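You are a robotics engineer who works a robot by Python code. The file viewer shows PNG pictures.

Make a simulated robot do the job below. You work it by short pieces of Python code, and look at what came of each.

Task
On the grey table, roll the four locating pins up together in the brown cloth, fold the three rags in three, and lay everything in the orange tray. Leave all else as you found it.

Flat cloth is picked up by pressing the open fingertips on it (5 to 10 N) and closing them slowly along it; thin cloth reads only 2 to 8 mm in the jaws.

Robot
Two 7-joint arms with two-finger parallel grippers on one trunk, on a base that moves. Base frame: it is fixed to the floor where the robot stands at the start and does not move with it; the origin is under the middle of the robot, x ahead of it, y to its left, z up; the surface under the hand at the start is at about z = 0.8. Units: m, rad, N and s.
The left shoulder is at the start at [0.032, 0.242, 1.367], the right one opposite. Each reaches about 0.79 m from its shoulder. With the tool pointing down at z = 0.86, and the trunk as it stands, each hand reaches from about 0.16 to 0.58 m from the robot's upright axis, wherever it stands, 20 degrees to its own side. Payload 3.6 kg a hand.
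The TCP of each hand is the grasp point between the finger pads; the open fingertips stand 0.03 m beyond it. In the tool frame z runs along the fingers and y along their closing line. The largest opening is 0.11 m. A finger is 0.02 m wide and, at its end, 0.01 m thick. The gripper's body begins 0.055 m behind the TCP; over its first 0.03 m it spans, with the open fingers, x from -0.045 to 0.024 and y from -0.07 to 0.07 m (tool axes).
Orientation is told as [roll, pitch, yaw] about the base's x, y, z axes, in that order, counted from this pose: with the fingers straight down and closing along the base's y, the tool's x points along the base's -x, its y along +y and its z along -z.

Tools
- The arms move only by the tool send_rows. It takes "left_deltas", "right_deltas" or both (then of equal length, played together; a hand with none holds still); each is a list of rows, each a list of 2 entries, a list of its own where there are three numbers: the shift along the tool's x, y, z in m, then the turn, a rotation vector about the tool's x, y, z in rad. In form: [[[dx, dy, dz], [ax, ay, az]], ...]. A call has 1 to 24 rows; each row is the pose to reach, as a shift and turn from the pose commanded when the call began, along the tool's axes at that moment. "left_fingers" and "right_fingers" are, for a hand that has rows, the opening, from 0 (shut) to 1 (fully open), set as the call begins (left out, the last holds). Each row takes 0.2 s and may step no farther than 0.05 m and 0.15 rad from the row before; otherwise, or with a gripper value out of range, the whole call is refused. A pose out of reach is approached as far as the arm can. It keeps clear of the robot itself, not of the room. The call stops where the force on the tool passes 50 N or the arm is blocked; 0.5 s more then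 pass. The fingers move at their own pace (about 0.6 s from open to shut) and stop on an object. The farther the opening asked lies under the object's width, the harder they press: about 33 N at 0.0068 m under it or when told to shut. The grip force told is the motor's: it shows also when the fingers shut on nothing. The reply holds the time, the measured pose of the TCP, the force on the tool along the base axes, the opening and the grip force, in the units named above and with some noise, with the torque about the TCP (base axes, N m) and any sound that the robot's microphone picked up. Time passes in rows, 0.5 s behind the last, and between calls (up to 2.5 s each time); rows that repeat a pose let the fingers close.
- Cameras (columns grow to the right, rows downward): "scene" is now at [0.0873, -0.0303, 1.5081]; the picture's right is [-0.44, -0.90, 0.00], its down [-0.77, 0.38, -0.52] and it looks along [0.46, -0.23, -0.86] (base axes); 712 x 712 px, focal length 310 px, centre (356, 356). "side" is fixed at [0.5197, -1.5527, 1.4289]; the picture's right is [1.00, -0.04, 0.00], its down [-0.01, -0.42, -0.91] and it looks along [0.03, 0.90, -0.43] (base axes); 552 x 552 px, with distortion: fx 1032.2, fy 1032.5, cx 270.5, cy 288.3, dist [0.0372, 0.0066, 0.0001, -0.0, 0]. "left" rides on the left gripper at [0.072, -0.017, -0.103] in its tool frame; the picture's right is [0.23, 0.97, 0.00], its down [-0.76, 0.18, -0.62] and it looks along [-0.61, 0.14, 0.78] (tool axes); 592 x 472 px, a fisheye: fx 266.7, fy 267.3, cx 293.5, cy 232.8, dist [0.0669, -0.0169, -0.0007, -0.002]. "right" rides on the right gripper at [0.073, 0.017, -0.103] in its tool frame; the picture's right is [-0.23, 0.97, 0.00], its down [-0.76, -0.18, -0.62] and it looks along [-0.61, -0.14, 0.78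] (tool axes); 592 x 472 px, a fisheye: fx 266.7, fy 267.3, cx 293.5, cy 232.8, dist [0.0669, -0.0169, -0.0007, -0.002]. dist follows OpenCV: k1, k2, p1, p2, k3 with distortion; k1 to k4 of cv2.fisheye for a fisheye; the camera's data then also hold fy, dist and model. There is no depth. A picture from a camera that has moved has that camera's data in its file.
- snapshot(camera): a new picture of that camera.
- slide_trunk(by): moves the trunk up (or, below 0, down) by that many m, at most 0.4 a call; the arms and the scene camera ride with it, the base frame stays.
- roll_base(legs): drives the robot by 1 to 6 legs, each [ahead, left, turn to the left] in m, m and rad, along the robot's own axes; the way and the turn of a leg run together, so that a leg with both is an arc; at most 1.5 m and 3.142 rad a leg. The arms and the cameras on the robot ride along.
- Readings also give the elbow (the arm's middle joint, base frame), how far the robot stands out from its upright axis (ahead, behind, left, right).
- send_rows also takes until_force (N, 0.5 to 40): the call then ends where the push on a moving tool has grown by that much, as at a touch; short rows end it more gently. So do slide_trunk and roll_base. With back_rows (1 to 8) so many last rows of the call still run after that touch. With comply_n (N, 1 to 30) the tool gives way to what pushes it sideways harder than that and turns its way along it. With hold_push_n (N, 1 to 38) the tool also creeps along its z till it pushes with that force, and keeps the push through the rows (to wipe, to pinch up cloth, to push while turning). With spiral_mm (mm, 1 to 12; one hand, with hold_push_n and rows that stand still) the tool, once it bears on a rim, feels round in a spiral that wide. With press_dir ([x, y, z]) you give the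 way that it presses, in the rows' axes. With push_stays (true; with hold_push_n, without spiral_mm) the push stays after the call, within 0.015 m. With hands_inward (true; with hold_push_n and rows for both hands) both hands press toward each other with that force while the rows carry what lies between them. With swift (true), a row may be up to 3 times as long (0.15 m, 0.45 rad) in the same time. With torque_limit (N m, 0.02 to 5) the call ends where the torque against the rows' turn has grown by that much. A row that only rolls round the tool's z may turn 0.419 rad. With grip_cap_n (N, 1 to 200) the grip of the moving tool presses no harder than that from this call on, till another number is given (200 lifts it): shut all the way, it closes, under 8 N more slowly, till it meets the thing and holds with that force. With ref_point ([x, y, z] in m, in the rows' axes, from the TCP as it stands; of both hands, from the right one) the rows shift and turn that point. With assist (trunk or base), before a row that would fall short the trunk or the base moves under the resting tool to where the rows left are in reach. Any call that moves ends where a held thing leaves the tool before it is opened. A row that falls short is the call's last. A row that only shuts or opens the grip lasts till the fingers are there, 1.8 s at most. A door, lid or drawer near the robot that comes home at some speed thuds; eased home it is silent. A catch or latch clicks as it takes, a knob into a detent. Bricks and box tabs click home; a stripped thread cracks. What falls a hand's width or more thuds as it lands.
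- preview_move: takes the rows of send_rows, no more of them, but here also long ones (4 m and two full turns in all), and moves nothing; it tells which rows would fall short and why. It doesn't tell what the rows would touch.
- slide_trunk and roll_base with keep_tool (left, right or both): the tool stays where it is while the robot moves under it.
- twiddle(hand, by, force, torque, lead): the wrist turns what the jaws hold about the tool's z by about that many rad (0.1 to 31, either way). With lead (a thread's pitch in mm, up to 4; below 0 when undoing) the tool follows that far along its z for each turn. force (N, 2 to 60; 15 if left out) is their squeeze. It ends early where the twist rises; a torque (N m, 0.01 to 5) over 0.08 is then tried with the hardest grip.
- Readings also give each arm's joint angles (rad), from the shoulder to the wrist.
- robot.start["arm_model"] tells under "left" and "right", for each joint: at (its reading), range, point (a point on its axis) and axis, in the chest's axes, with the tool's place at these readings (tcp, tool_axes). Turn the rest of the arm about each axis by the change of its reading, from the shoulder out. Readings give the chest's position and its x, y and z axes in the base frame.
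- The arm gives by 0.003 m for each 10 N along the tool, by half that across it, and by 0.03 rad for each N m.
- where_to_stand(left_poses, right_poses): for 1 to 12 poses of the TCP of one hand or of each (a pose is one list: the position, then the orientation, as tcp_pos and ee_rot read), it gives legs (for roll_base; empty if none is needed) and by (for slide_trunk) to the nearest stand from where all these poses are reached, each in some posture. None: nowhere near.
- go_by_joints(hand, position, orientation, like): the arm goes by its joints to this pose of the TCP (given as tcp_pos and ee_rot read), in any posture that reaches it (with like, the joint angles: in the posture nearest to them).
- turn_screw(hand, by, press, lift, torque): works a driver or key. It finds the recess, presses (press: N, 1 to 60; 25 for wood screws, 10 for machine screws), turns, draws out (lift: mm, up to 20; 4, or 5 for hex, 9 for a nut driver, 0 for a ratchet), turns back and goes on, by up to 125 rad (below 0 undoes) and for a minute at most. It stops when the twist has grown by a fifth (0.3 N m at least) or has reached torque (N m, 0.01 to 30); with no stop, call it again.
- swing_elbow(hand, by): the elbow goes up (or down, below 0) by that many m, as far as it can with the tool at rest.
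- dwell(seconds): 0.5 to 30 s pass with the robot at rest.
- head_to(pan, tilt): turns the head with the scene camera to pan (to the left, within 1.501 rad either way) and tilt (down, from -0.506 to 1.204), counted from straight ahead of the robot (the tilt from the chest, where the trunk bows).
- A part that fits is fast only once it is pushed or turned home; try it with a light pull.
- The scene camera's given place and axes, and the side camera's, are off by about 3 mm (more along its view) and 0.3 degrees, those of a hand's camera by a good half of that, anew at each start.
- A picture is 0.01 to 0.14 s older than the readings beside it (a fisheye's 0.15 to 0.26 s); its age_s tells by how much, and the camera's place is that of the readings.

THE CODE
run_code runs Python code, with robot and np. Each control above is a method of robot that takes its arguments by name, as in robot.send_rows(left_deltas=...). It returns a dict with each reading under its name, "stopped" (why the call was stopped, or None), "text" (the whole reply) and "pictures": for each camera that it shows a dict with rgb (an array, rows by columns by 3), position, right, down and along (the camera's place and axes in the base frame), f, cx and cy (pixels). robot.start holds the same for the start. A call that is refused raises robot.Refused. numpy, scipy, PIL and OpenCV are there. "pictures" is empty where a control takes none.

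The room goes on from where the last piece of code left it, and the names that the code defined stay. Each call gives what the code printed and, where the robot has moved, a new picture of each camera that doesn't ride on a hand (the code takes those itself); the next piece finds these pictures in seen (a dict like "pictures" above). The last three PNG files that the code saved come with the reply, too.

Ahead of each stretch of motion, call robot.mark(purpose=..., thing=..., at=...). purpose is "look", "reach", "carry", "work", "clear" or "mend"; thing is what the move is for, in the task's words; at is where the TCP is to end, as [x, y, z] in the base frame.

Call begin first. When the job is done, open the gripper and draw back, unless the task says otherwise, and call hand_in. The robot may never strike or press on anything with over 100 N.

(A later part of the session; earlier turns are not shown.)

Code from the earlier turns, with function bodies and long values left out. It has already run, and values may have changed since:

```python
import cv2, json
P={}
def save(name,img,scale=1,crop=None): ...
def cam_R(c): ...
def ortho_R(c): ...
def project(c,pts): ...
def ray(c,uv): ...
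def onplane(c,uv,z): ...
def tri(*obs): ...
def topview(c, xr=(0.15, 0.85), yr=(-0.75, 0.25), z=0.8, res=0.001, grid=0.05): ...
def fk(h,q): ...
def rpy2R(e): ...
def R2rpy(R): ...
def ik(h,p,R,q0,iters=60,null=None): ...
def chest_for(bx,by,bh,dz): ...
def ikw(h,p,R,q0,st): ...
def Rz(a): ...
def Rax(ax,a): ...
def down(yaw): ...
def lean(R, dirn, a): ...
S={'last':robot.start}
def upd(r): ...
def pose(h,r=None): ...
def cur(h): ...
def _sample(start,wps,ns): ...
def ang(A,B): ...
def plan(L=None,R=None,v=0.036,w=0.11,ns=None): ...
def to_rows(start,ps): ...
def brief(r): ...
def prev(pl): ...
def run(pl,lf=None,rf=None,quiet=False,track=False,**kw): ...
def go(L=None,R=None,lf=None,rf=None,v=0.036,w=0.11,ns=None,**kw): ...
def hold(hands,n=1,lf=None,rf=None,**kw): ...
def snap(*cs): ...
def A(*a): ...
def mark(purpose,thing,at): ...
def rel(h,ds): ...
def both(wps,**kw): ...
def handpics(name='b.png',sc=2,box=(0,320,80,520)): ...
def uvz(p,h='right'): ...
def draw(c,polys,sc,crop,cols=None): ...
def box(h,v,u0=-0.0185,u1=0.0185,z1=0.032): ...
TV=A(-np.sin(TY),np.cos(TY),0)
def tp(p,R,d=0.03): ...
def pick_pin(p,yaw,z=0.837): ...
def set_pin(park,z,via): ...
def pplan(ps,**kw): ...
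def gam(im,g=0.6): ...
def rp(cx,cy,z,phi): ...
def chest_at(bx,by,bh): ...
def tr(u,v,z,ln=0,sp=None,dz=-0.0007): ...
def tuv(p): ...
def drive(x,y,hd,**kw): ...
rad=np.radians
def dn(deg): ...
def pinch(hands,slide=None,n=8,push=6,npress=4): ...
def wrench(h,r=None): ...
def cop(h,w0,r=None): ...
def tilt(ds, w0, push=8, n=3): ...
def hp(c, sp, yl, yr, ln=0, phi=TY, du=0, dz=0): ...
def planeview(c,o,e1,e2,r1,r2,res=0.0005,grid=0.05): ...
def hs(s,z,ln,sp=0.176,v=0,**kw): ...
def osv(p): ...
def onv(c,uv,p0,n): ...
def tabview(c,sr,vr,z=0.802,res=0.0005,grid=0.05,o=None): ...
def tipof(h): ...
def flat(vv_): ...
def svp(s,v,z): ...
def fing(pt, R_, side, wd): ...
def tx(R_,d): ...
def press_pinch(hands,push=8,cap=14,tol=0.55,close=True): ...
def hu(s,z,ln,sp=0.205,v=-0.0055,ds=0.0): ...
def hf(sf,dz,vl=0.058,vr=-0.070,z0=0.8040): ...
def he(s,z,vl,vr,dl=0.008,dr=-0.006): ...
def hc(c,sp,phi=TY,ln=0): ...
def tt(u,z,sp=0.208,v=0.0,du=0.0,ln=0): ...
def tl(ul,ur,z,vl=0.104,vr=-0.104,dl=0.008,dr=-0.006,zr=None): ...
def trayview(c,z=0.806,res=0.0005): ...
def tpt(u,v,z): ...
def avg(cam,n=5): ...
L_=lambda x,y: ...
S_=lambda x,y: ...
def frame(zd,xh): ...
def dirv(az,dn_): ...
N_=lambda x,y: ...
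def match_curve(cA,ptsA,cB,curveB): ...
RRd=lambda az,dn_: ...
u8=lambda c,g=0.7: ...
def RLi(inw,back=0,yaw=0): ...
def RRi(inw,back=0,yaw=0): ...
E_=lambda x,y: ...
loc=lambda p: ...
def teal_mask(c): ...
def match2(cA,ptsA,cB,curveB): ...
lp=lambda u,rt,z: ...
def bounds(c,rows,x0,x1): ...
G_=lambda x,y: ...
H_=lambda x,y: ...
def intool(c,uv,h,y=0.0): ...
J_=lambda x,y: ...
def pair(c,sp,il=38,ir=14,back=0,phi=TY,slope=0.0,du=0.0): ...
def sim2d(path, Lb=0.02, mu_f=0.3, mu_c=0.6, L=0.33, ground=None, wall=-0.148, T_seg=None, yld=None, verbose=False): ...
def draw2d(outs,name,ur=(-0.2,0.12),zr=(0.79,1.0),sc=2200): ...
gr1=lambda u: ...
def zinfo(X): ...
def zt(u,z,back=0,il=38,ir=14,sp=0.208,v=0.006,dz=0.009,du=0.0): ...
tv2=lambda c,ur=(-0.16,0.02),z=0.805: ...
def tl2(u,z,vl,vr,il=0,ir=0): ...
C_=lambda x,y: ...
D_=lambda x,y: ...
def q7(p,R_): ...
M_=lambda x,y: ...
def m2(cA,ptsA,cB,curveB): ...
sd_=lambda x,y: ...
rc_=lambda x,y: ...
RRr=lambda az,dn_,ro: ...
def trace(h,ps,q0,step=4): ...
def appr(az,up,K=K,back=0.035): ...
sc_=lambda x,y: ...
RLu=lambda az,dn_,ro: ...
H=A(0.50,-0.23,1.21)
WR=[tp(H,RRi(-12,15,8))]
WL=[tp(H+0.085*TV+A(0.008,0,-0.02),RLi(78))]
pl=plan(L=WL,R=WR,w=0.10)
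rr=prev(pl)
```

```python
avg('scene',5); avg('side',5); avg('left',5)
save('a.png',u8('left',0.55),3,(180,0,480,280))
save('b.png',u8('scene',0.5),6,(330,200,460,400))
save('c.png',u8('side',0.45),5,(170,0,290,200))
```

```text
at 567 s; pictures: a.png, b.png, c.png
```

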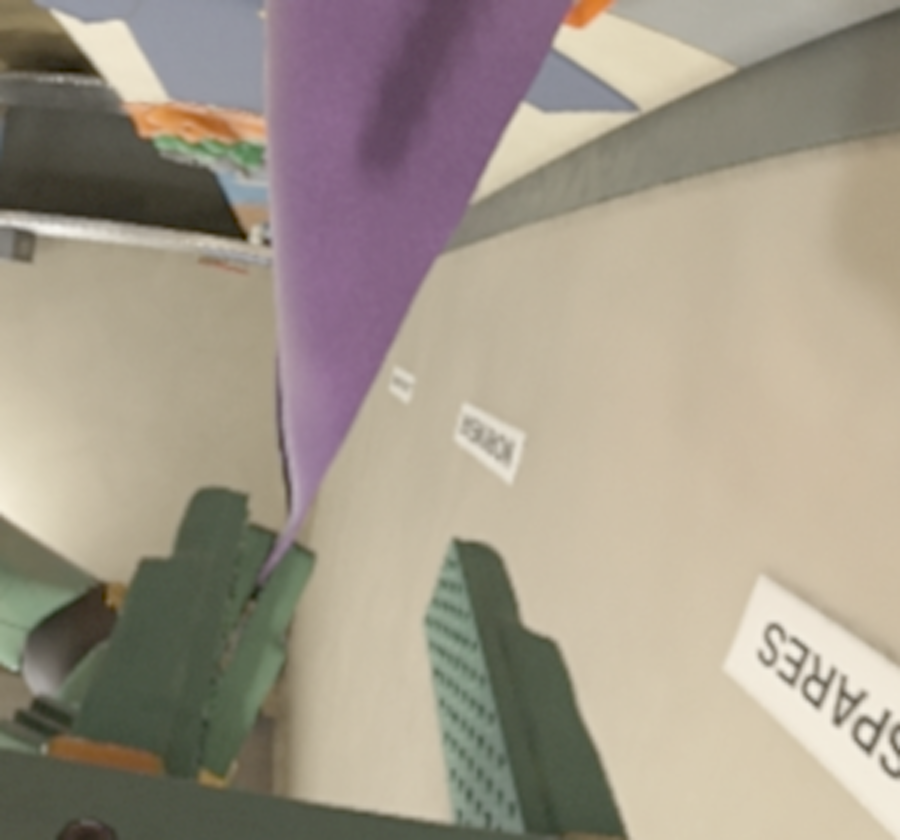

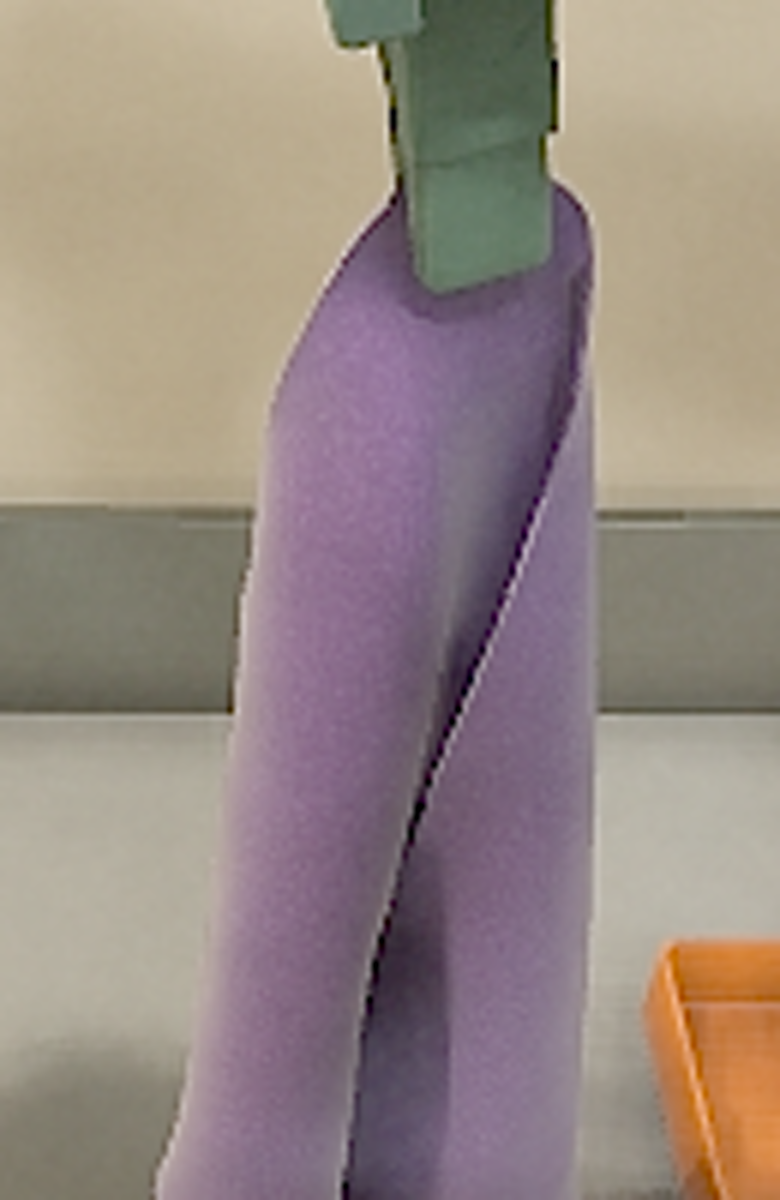

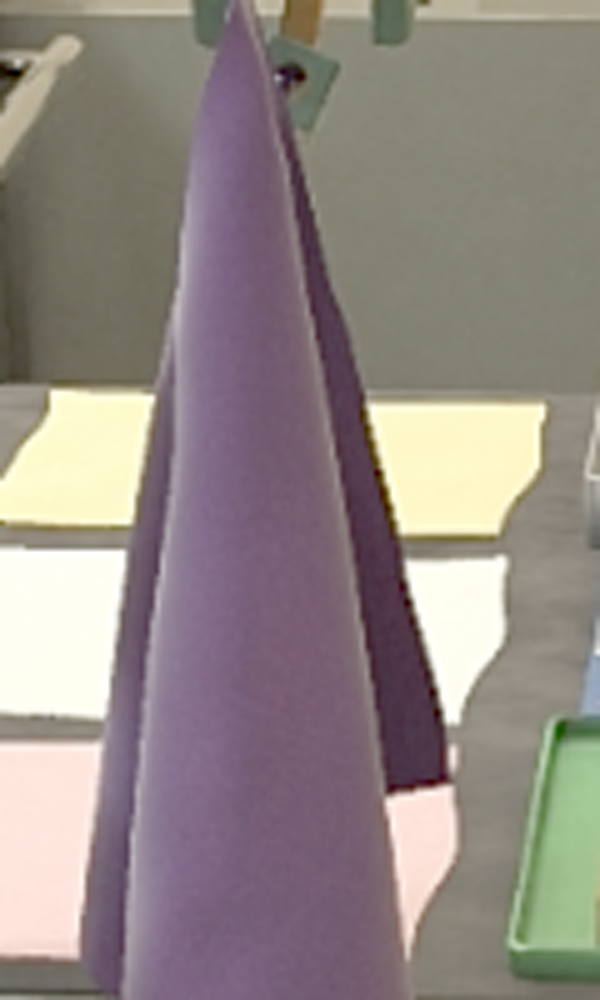

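```python
sc_=lambda x,y:(330+x/6,200+y/6); lc_=lambda x,y:(180+x/3,y/3); sd_=lambda x,y:(170+x/5,y/5)
cl=[lc_(*p_) for p_ in [(262,585),(285,550),(305,520),(335,460),(380,365),(440,255),(500,140),(570,10)]]
print('tip',tipof('right'))
E=m2(P['scene'],[sc_(*p_) for p_ in [(398,195),(360,238),(325,295),(295,355),(272,410)]],P['left'],cl)
E2=m2(P['side'],[sd_(*p_) for p_ in [(285,110),(310,200),(345,320),(385,480)]],P['left'],cl)
print('fold'); m2(P['scene'],[sc_(*p_) for p_ in [(262,480),(245,600),(232,750)]],P['left'],[lc_(*p_) for p_ in [(300,500),(300,400),(292,250),(290,100),(290,0)]])
```

```text
tip [ 0.5  -0.23  1.21]
[ 0.498 -0.217  1.224] [0.0015, 0.0015]
[ 0.499 -0.211  1.218] [0.0, 0.0]
[ 0.503 -0.207  1.206] [0.0, 0.0]
[ 0.508 -0.204  1.193] [0.0, 0.0]
[ 0.511 -0.201  1.18 ] [0.0001, 0.0001]
[ 0.511 -0.247  1.182] [0.0001, 0.0001]
[ 0.517 -0.21   1.152] [0.0, 0.0]
[ 0.526 -0.196  1.118] [0.0, 0.0]
[ 0.536 -0.188  1.073] [0.0, 0.0]
fold
[ 0.5   -0.198  1.173] [0.0, 0.0]
[ 0.495 -0.195  1.15 ] [0.0001, 0.0001]
[ 0.487 -0.193  1.119] [0.0, 0.0]
at 567 s; pictures: none, as the robot has not moved
```

```python
o_,d_=ray(P['side'],sd_(448,785)); 
for y_ in (-0.2,-0.185,-0.17): print(np.round(o_+d_*(y_-o_[1])/d_[1],3))
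Rr=cur('right')[1]
H2=A(0.52,-0.235,1.225)
WR=[tp((H+H2)/2,Rz(rad(37))@Rr),tp(H2,Rz(rad(75))@Rr)]
WL=[tp(A(0.508,-0.115,1.10),RLi(84)),tp(A(0.492,-0.105,1.012),RLi(90,0,-3))]
pl=plan(L=WL,R=WR,w=0.085); rr=prev(pl)
trace('right',pl['right'],S['last']['right_joint angles'],50); trace('left',pl['left'],S['last']['left_joint angles'],50)
print(np.round(RLi(90,0,-3),3))
```

```text
[ 0.552 -0.2    0.992]
[ 0.553 -0.185  0.987]
[ 0.553 -0.17   0.982]
preview n=16: every row is in reach
0 [ 2.21  0.25 -1.49  1.72  2.71 -2.38  0.63] 0.0 [ 0.38 -0.46  1.37]
15 [ 1.74  0.32 -0.88  1.81  2.69 -2.72 -0.4 ] 0.0 [ 0.41 -0.49  1.25]
0 [ 1.4   0.94 -1.16  2.01  2.61 -0.8  -0.71] 0.0 [0.38 0.31 1.17]
15 [ 0.68  0.92 -0.94  1.87  2.86 -0.92 -1.48] 0.0 [0.31 0.32 1.05]
[[ 0.052  0.995 -0.087]
 [-0.005 -0.087 -0.996]
 [-0.999  0.052 -0.   ]]
at 567 s; pictures: scene, side
```

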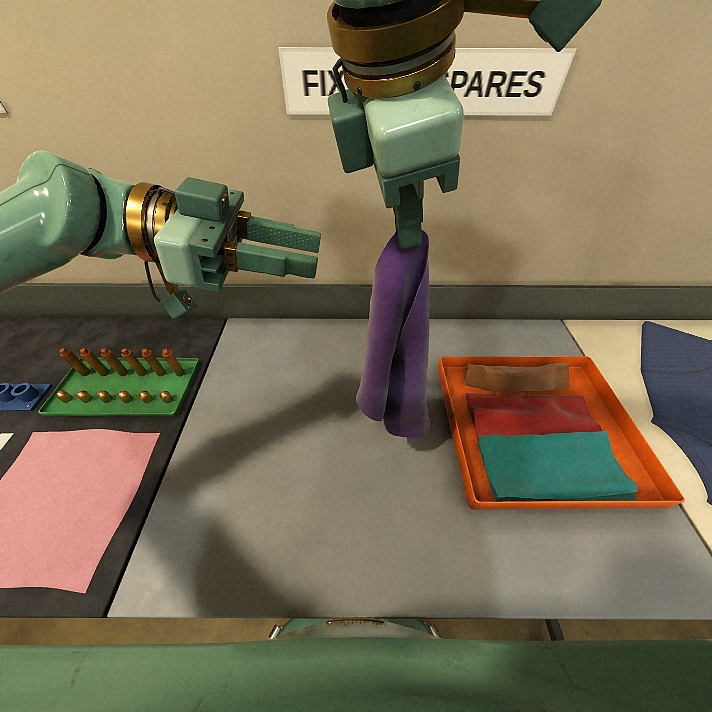

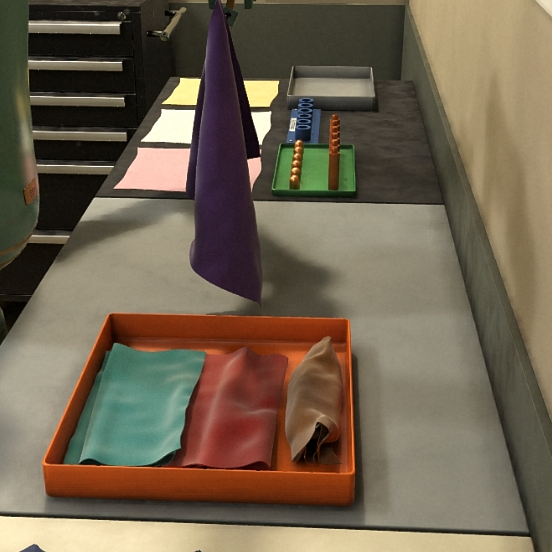

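```python
WR=[tp((H+H2)/2,Rz(rad(42))@Rr),tp(H2,Rz(rad(85))@Rr)]
WL=[tp(A(0.498,-0.115,1.10),Rz(rad(5))@RLi(84)),tp(A(0.47,-0.112,1.012),Rz(rad(10))@RLi(88))]
pl=plan(L=WL,R=WR,w=0.085); rr=prev(pl)
if 'every row' in rr['text']:
    mark('reach','second corner of the purple rag',WL[-1][0])
    r=run(pl)
    snap('scene'); avg('scene',6); avg('side',6)
    avg('scene',3); avg('side',3); avg('left',3)
    save('a.png',u8('left',0.55),2)
    save('b.png',u8('scene',0.5),4,(250,180,470,470))
    save('c.png',u8('side',0.45),4,(130,0,320,310))
```

```text
preview n=18: every row is in reach
t=570.6 stop=None
 l p=[0.4685, -0.0819, 1.013] rpy=[ 0.21  -1.534 -1.7  ] F=[ 3.4 -0.1  0.6] w=0.0361 g=0.1 q=[ 0.46  0.96 -0.79  2.1   2.55 -0.61 -1.35] el=[0.27 0.33 1.04]
 r p=[0.5123, -0.2412, 1.2531] rpy=[-0.236  0.236  3.053] F=[ 0.   0.1 -0.1] w=0.0019 g=20.0 q=[ 1.85  0.42 -1.03  1.79  2.54 -2.35 -0.89] el=[ 0.4  -0.52  1.28]
  left joints allow a turn about the tool's z of: [2.618, -4.538] | right joints allow a turn about the tool's z of: [4.887, -2.443] (wall 19s)
at 573 s; pictures: scene, side, a.png, b.png, c.png
```

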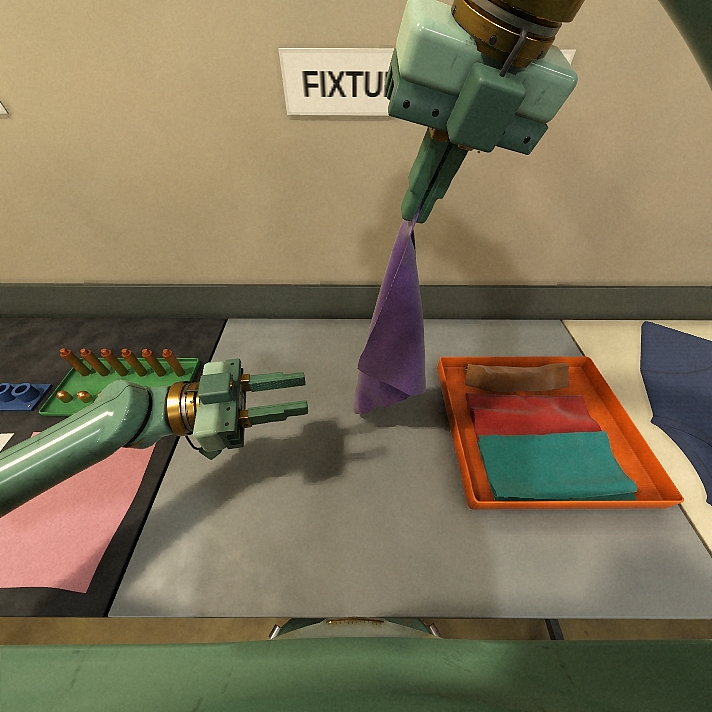

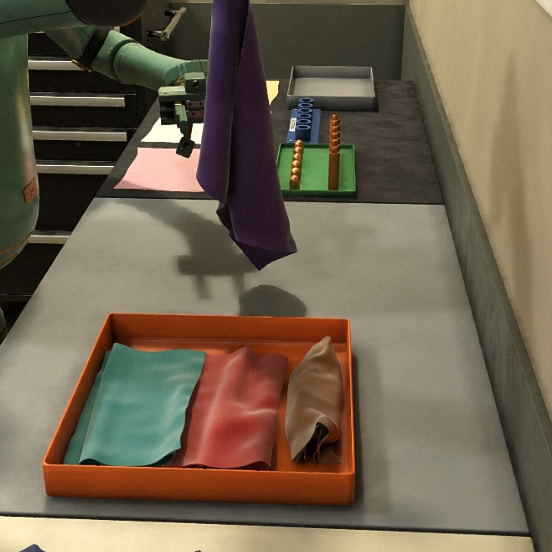

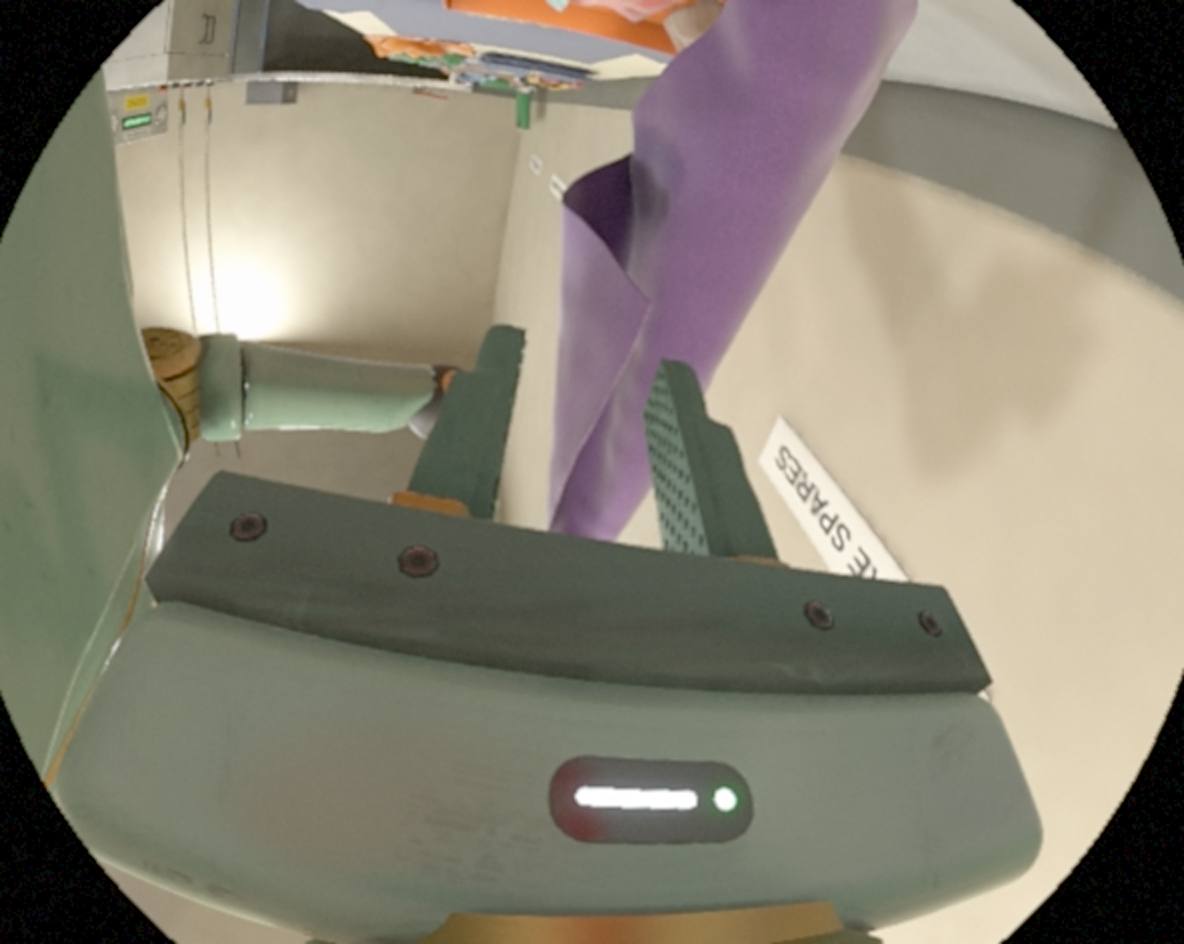

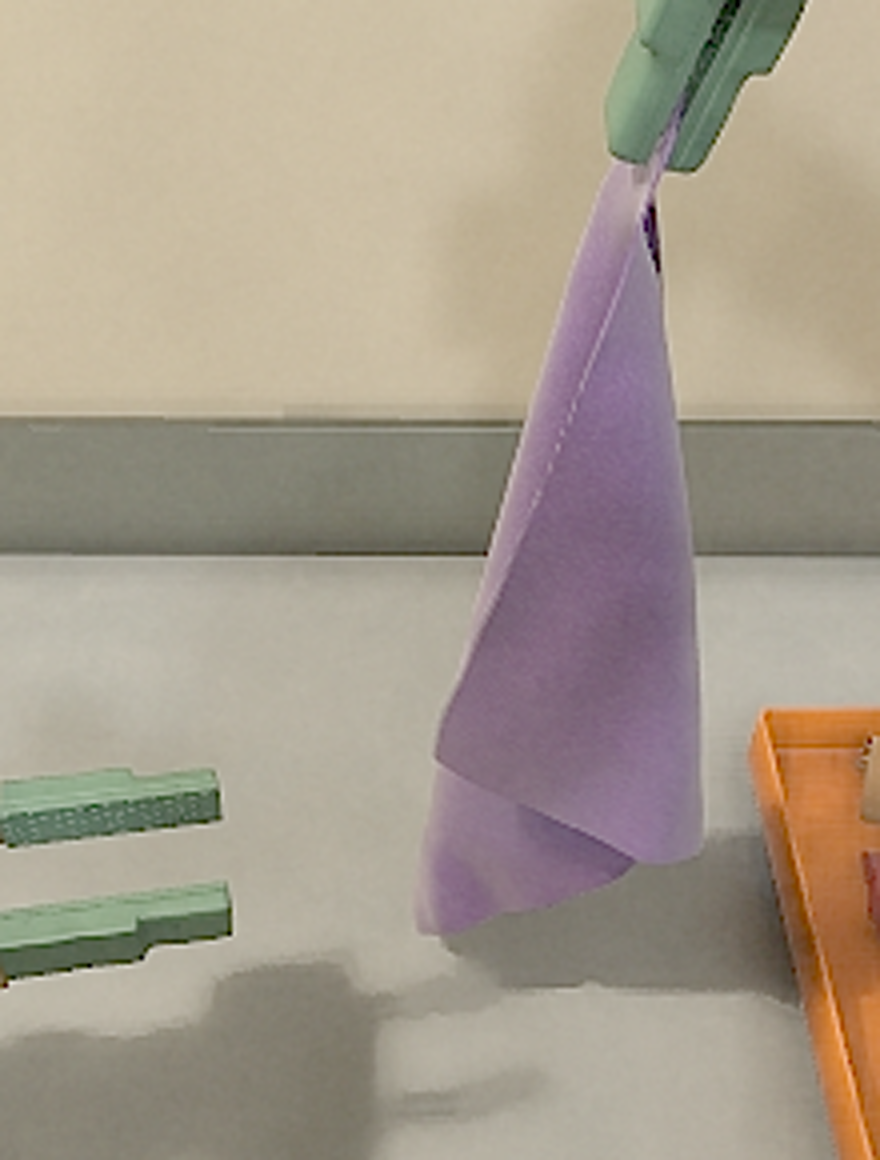

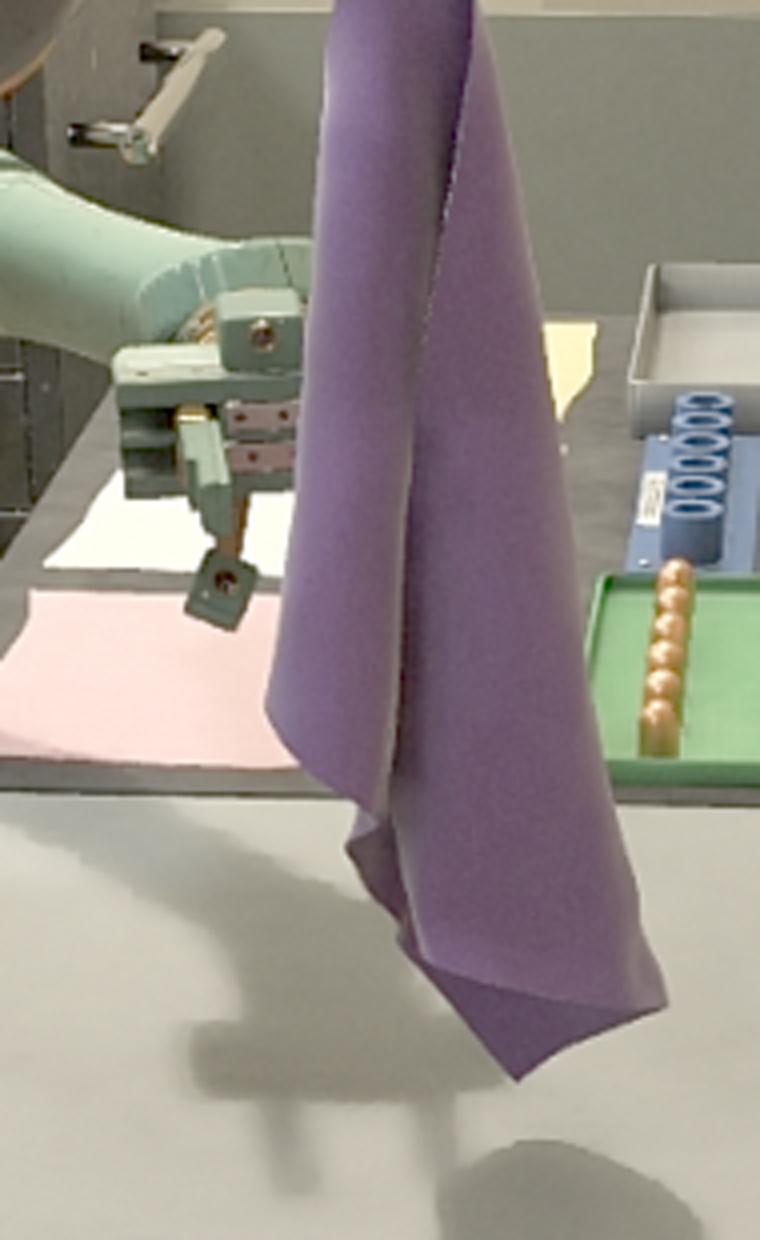

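```python
avg('scene',4); avg('left',4)
save('a.png',u8('left',0.55),5,(240,50,400,280))
save('b.png',u8('scene',0.5),8,(330,290,440,430))
```

```text
at 573 s; pictures: a.png, b.png
```

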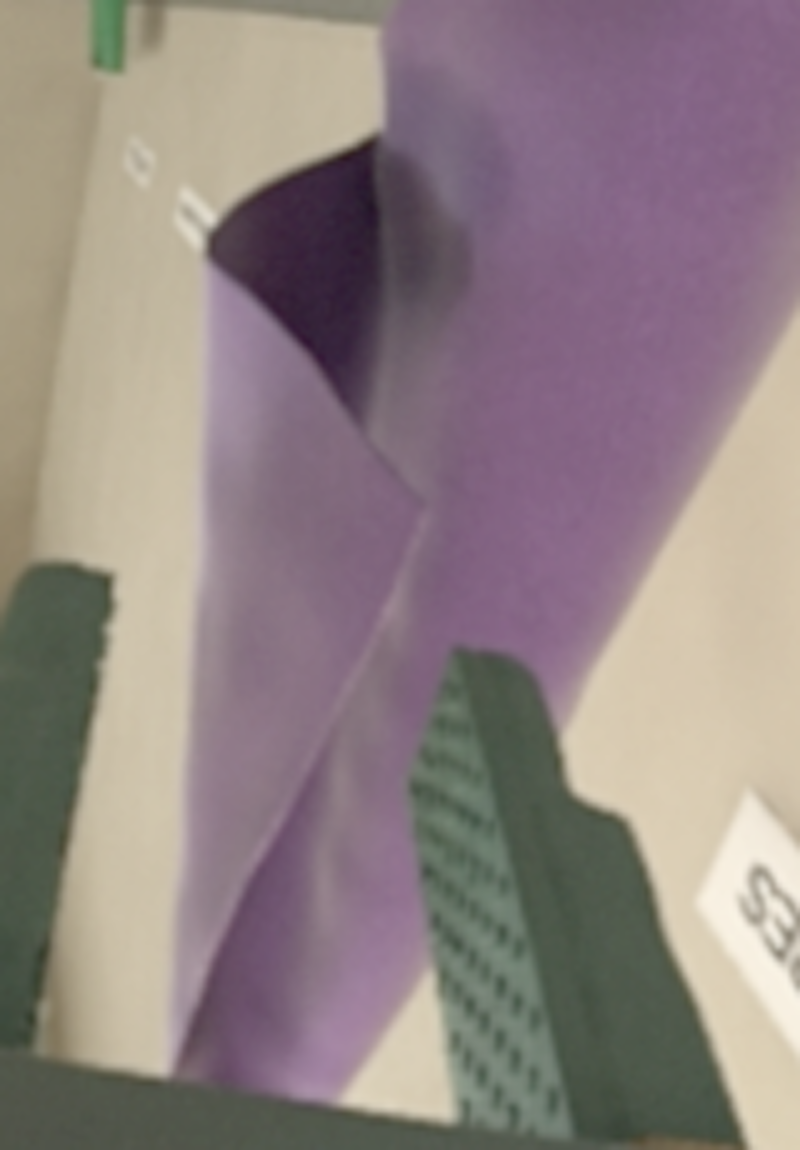

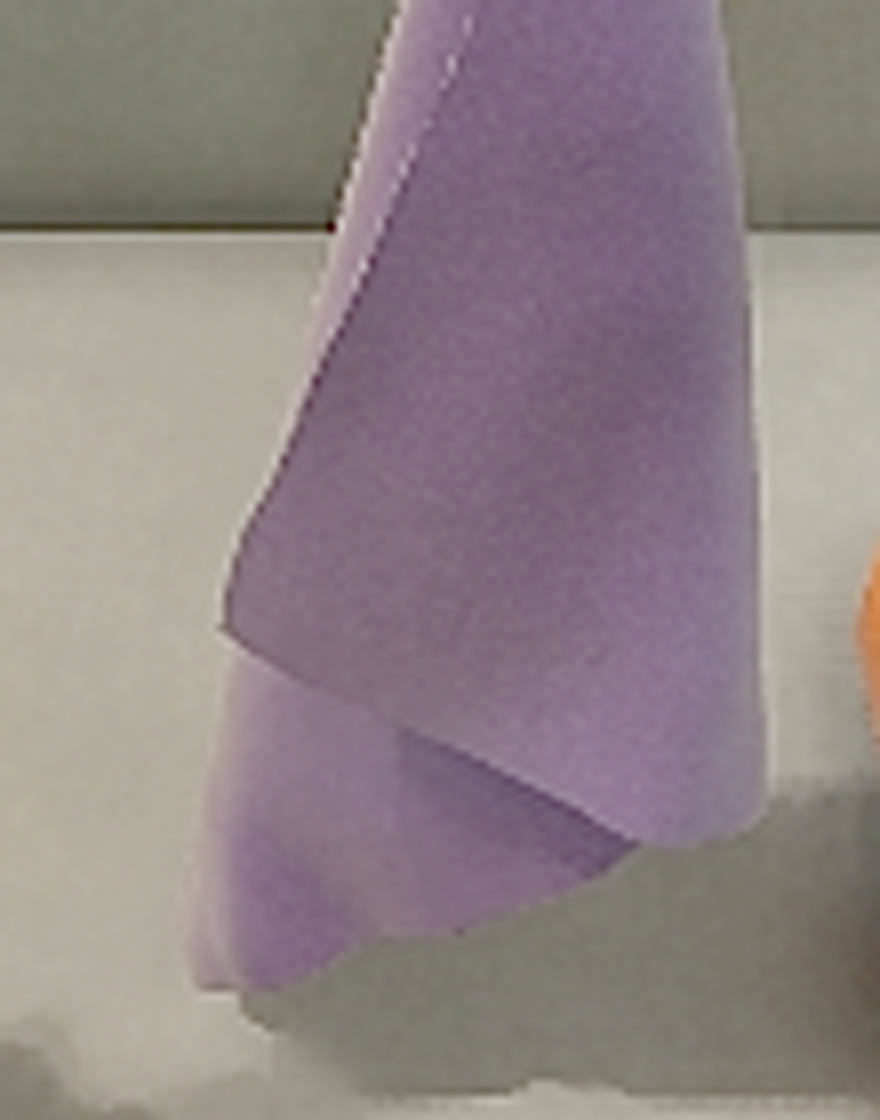

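```python
sc_=lambda x,y:(330+x/8,290+y/8); lc_=lambda x,y:(240+x/5,50+y/5)
p,R_=pose('left'); tip=p+0.03*R_[:,2]; print('tip',tip)
C1,e=tri((P['scene'],sc_(220,630)),(P['left'],lc_(428,503))); print(C1,e,R_.T@(C1-tip))
print('long'); EL=m2(P['scene'],[sc_(*p_) for p_ in [(290,672),(400,730),(520,785),(640,843)]],P['left'],[lc_(*p_) for p_ in [(428,503),(370,440),(310,355),(260,298),(208,260)]])
print('short'); ES=m2(P['scene'],[sc_(*p_) for p_ in [(235,560),(285,460),(345,320),(420,150)]],P['left'],[lc_(*p_) for p_ in [(428,503),(400,580),(340,705),(290,805),(230,915),(175,1075)]])
print('lobe'); m2(P['scene'],[sc_(*p_) for p_ in [(235,700),(215,820),(200,985)]],P['left'],[lc_(*p_) for p_ in [(470,560),(520,300),(560,0)]])
```

```text
tip [ 0.471 -0.112  1.012]
[ 0.507 -0.183  1.011] [0.0029, 0.0029] [-0.002  0.03   0.074]
long
[ 0.502 -0.194  1.008] [0.0, 0.0]
[ 0.492 -0.214  1.002] [0.0, 0.0]
[ 0.482 -0.235  0.995] [0.0, 0.0]
[ 0.47  -0.255  0.991] [0.0, 0.0]
short
[ 0.501 -0.184  1.042] [0.0, 0.0]
[ 0.499 -0.192  1.069] [0.0, 0.0]
[ 0.495 -0.2    1.104] [0.0, 0.0]
[ 0.495 -0.209  1.137] [0.0001, 0.0001]
lobe
[ 0.512 -0.185  0.988] [0.0, 0.0]
[ 0.506 -0.181  0.956] [0.0, 0.0]
[ 0.494 -0.175  0.925] [0.0064, 0.0064]
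at 573 s; pictures: none, as the robot has not moved
```

```python
avg('right',5); avg('side',3); avg('left',4)
im=u8('right',0.6).copy()
for q,c in [(C1,(255,0,0))]+[(e,(0,255,0)) for e in EL]+[(e,(0,0,255)) for e in ES]:
    uv=project(P['right'],(q-A(0,0,0.004))[None])[0]; cv2.circle(im,(int(round(uv[0])),int(round(uv[1]))),1,c,-1)
save('a.png',im,4,(190,20,430,270))
g=np.asarray(P['left']['rgb'],float)[30:280,240:420]; g=g.mean(2); g=np.clip((g-70)/(150-70),0,1)*255
save('b.png',np.repeat(g[...,None],3,2),5)
```

```text
at 573 s; pictures: a.png, b.png
```

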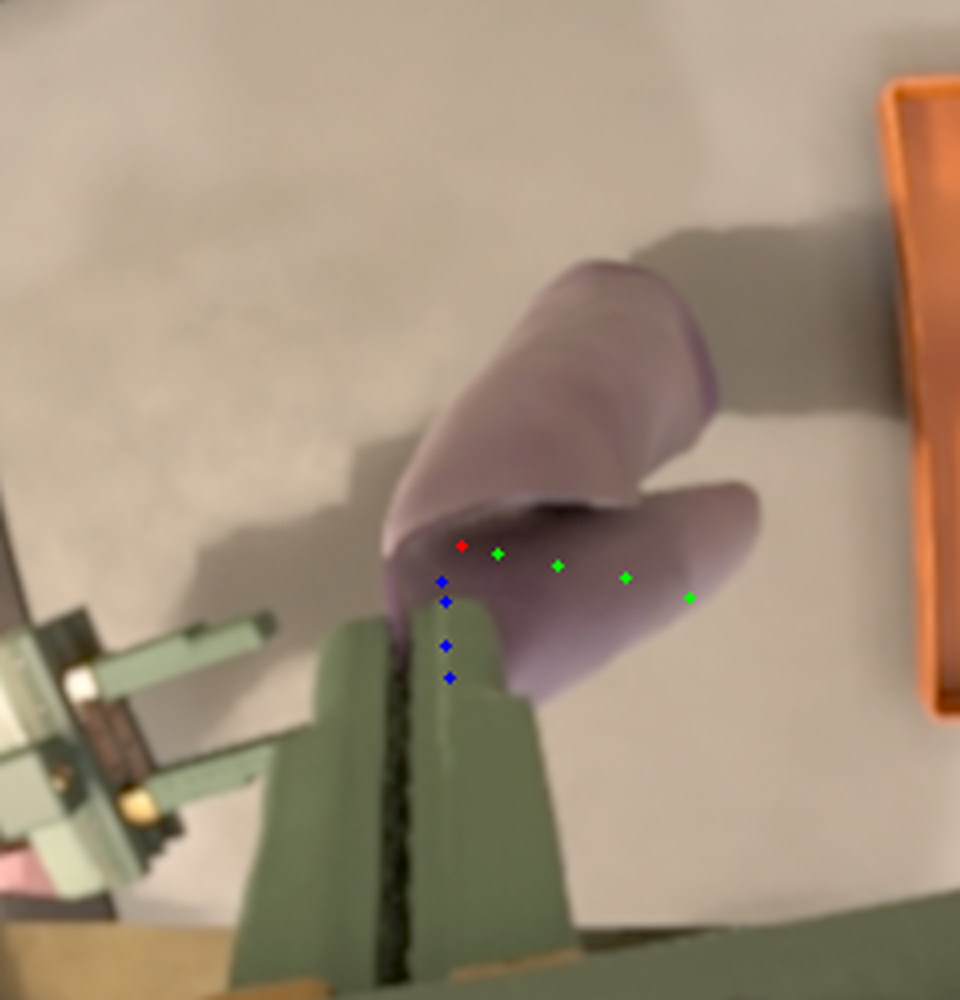

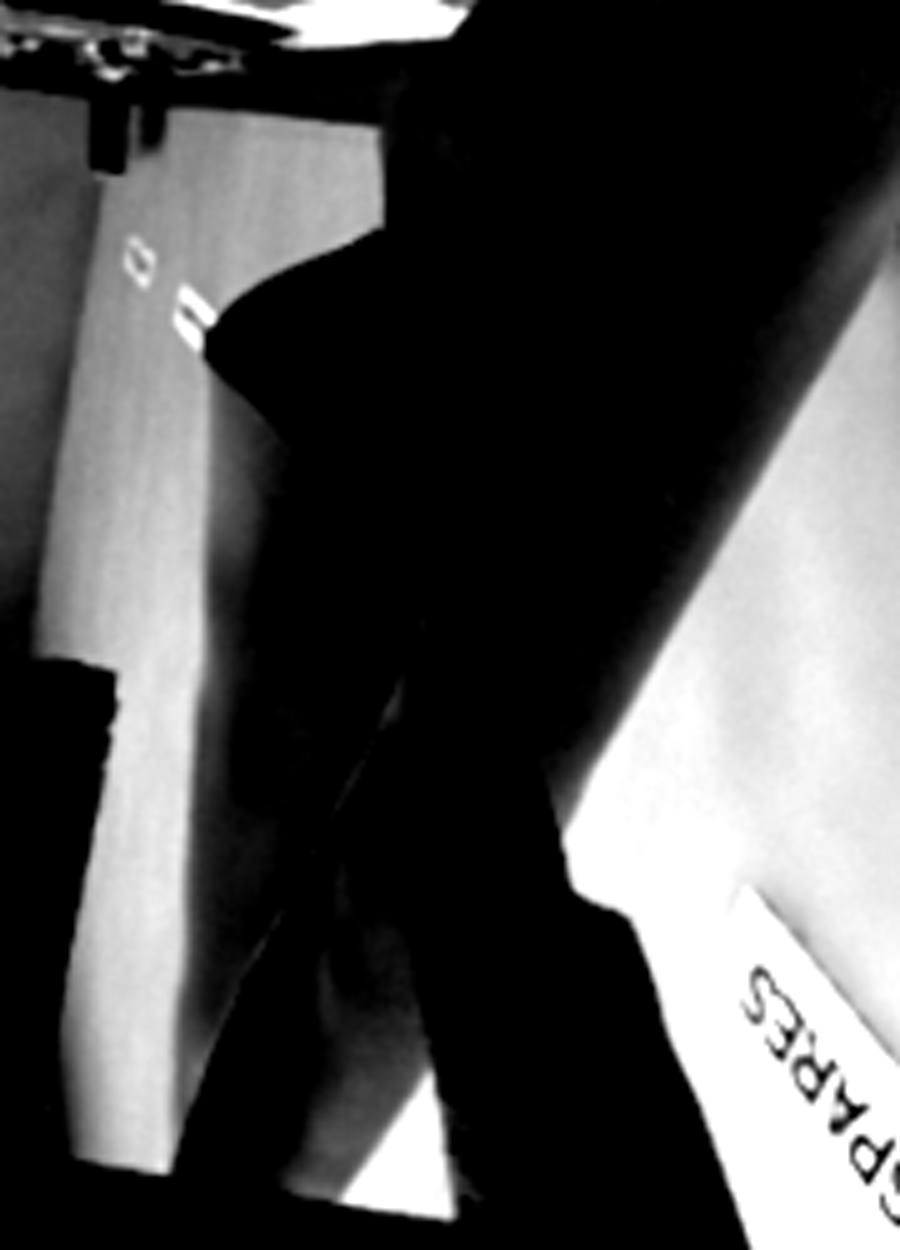

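```python
sd_=lambda x,y:(130+x/4,y/4)
rim=m2(P['scene'],[sc_(*p_) for p_ in [(620,858),(595,878),(530,908),(460,932),(370,940),(310,968),(260,990),(200,988)]],P['side'],[sd_(*p_) for p_ in [(375,818),(345,850),(375,900),(405,945),(460,1015),(518,1080)]])
print()
rim2=m2(P['scene'],[sc_(*p_) for p_ in [(595,878),(530,908),(460,932),(370,940),(310,968)]],P['left'],[(315,78),(318,70),(317,57),(322,45),(335,33),(352,15),(362,0)])
ap=A(0.52,-0.235,1.23)
for q in rim+rim2: print(np.round(ap+(q-ap)*(1.012-ap[2])/(q[2]-ap[2]),3))
```

```text
[ 0.499 -0.264  0.943] [0.0, 0.0]
[ 0.497 -0.258  0.939] [0.0, 0.0]
[ 0.495 -0.245  0.932] [0.0, 0.0]
[ 0.494 -0.231  0.926] [0.0, 0.0]
[ 0.497 -0.213  0.922] [0.0, 0.0]
[ 0.495 -0.2    0.915] [0.0, 0.0]
[ 0.533 -0.195  0.843] [0.0, 0.0]
[ 0.496 -0.177  0.909] [0.0, 0.0]

[ 0.494 -0.257  0.943] [0.0, 0.0]
[ 0.49  -0.244  0.94 ] [0.0, 0.0]
[ 0.487 -0.229  0.938] [0.0, 0.0]
[ 0.485 -0.21   0.942] [0.0, 0.0]
[ 0.482 -0.198  0.937] [0.0, 0.0]
[ 0.504 -0.257  1.012]
[ 0.503 -0.253  1.012]
[ 0.502 -0.242  1.012]
[ 0.502 -0.232  1.012]
[ 0.503 -0.219  1.012]
[ 0.503 -0.211  1.012]
[ 0.528 -0.212  1.012]
[ 0.504 -0.196  1.012]
[ 0.5   -0.252  1.012]
[ 0.498 -0.241  1.012]
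[ 0.496 -0.23   1.012]
[ 0.493 -0.216  1.012]
[ 0.492 -0.207  1.012]
at 573 s; pictures: none, as the robot has not moved
```

```python
RLd=lambda az,dn_: frame(dirv(az,dn_),A(0,0,-1))
RG=RLd(-100,-8); yG=RG[:,1]; print(yG)
op=0.026
def far(x,y,z): return tp(A(x,y,z)-op/2*yG,RG)
W=[far(0.519,-0.160,1.011),far(0.513,-0.189,1.015),far(0.500,-0.197,1.016),far(0.492,-0.203,1.017)]
pl=plan(L=W,v=[0.02,0.008,0.006,0.006],w=0.07); rr=prev(pl)
trace('left',pl['left'],S['last']['left_joint angles'],50)
```

```text
[ 0.985 -0.174 -0.   ]
preview n=14: every row is in reach
0 [ 0.48  0.91 -0.79  2.04  2.59 -0.69 -1.35] 0.0 [0.28 0.32 1.03]
13 [ 0.63  0.58 -0.89  1.75  2.7  -0.96 -1.34] 0.0 [0.33 0.23 0.99]
at 573 s; pictures: scene, side
```

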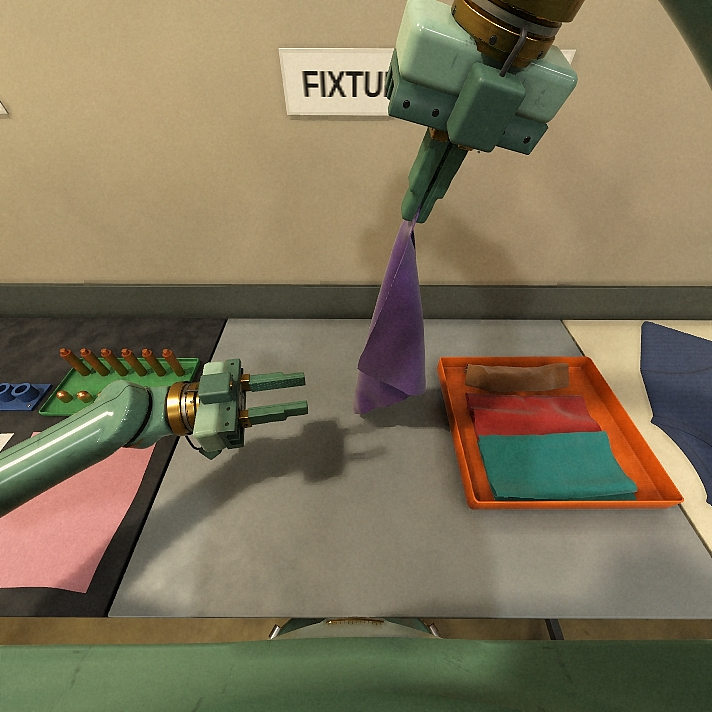

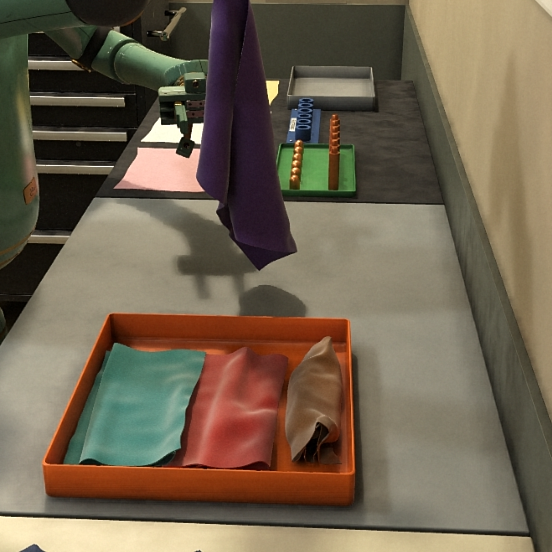

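```python
mark('reach','second corner of the purple rag',W[-1][0])
r=go(L=[far(0.518,-0.165,1.012)],lf=op,v=0.018,w=0.07)
avg('scene',4); avg('left',4)
save('a.png',u8('left',0.55),5,(220,50,400,280))
save('b.png',u8('scene',0.5),8,(310,310,440,430))
```

```text
t=574.4 stop=None
 l p=[0.5117, -0.1336, 1.0081] rpy=[ 3.089 -1.431  1.447] F=[ 3.3 -0.1  0.3] w=0.0251 g=0.1 q=[ 0.55  0.52 -0.65  1.66  2.66 -1.22 -1.18] el=[0.31 0.22 0.97]
 r p=[0.5126, -0.2416, 1.2533] rpy=[-0.236  0.234  3.051] F=[ 0.1 -0.1 -0.2] w=0.0019 g=19.9 q=[ 1.86  0.42 -1.03  1.79  2.54 -2.35 -0.88] el=[ 0.4  -0.52  1.28]
  left joints allow a turn about the tool's z of: [2.443, -4.363] (wall 6s)
at 574 s; pictures: scene, side, a.png, b.png
```

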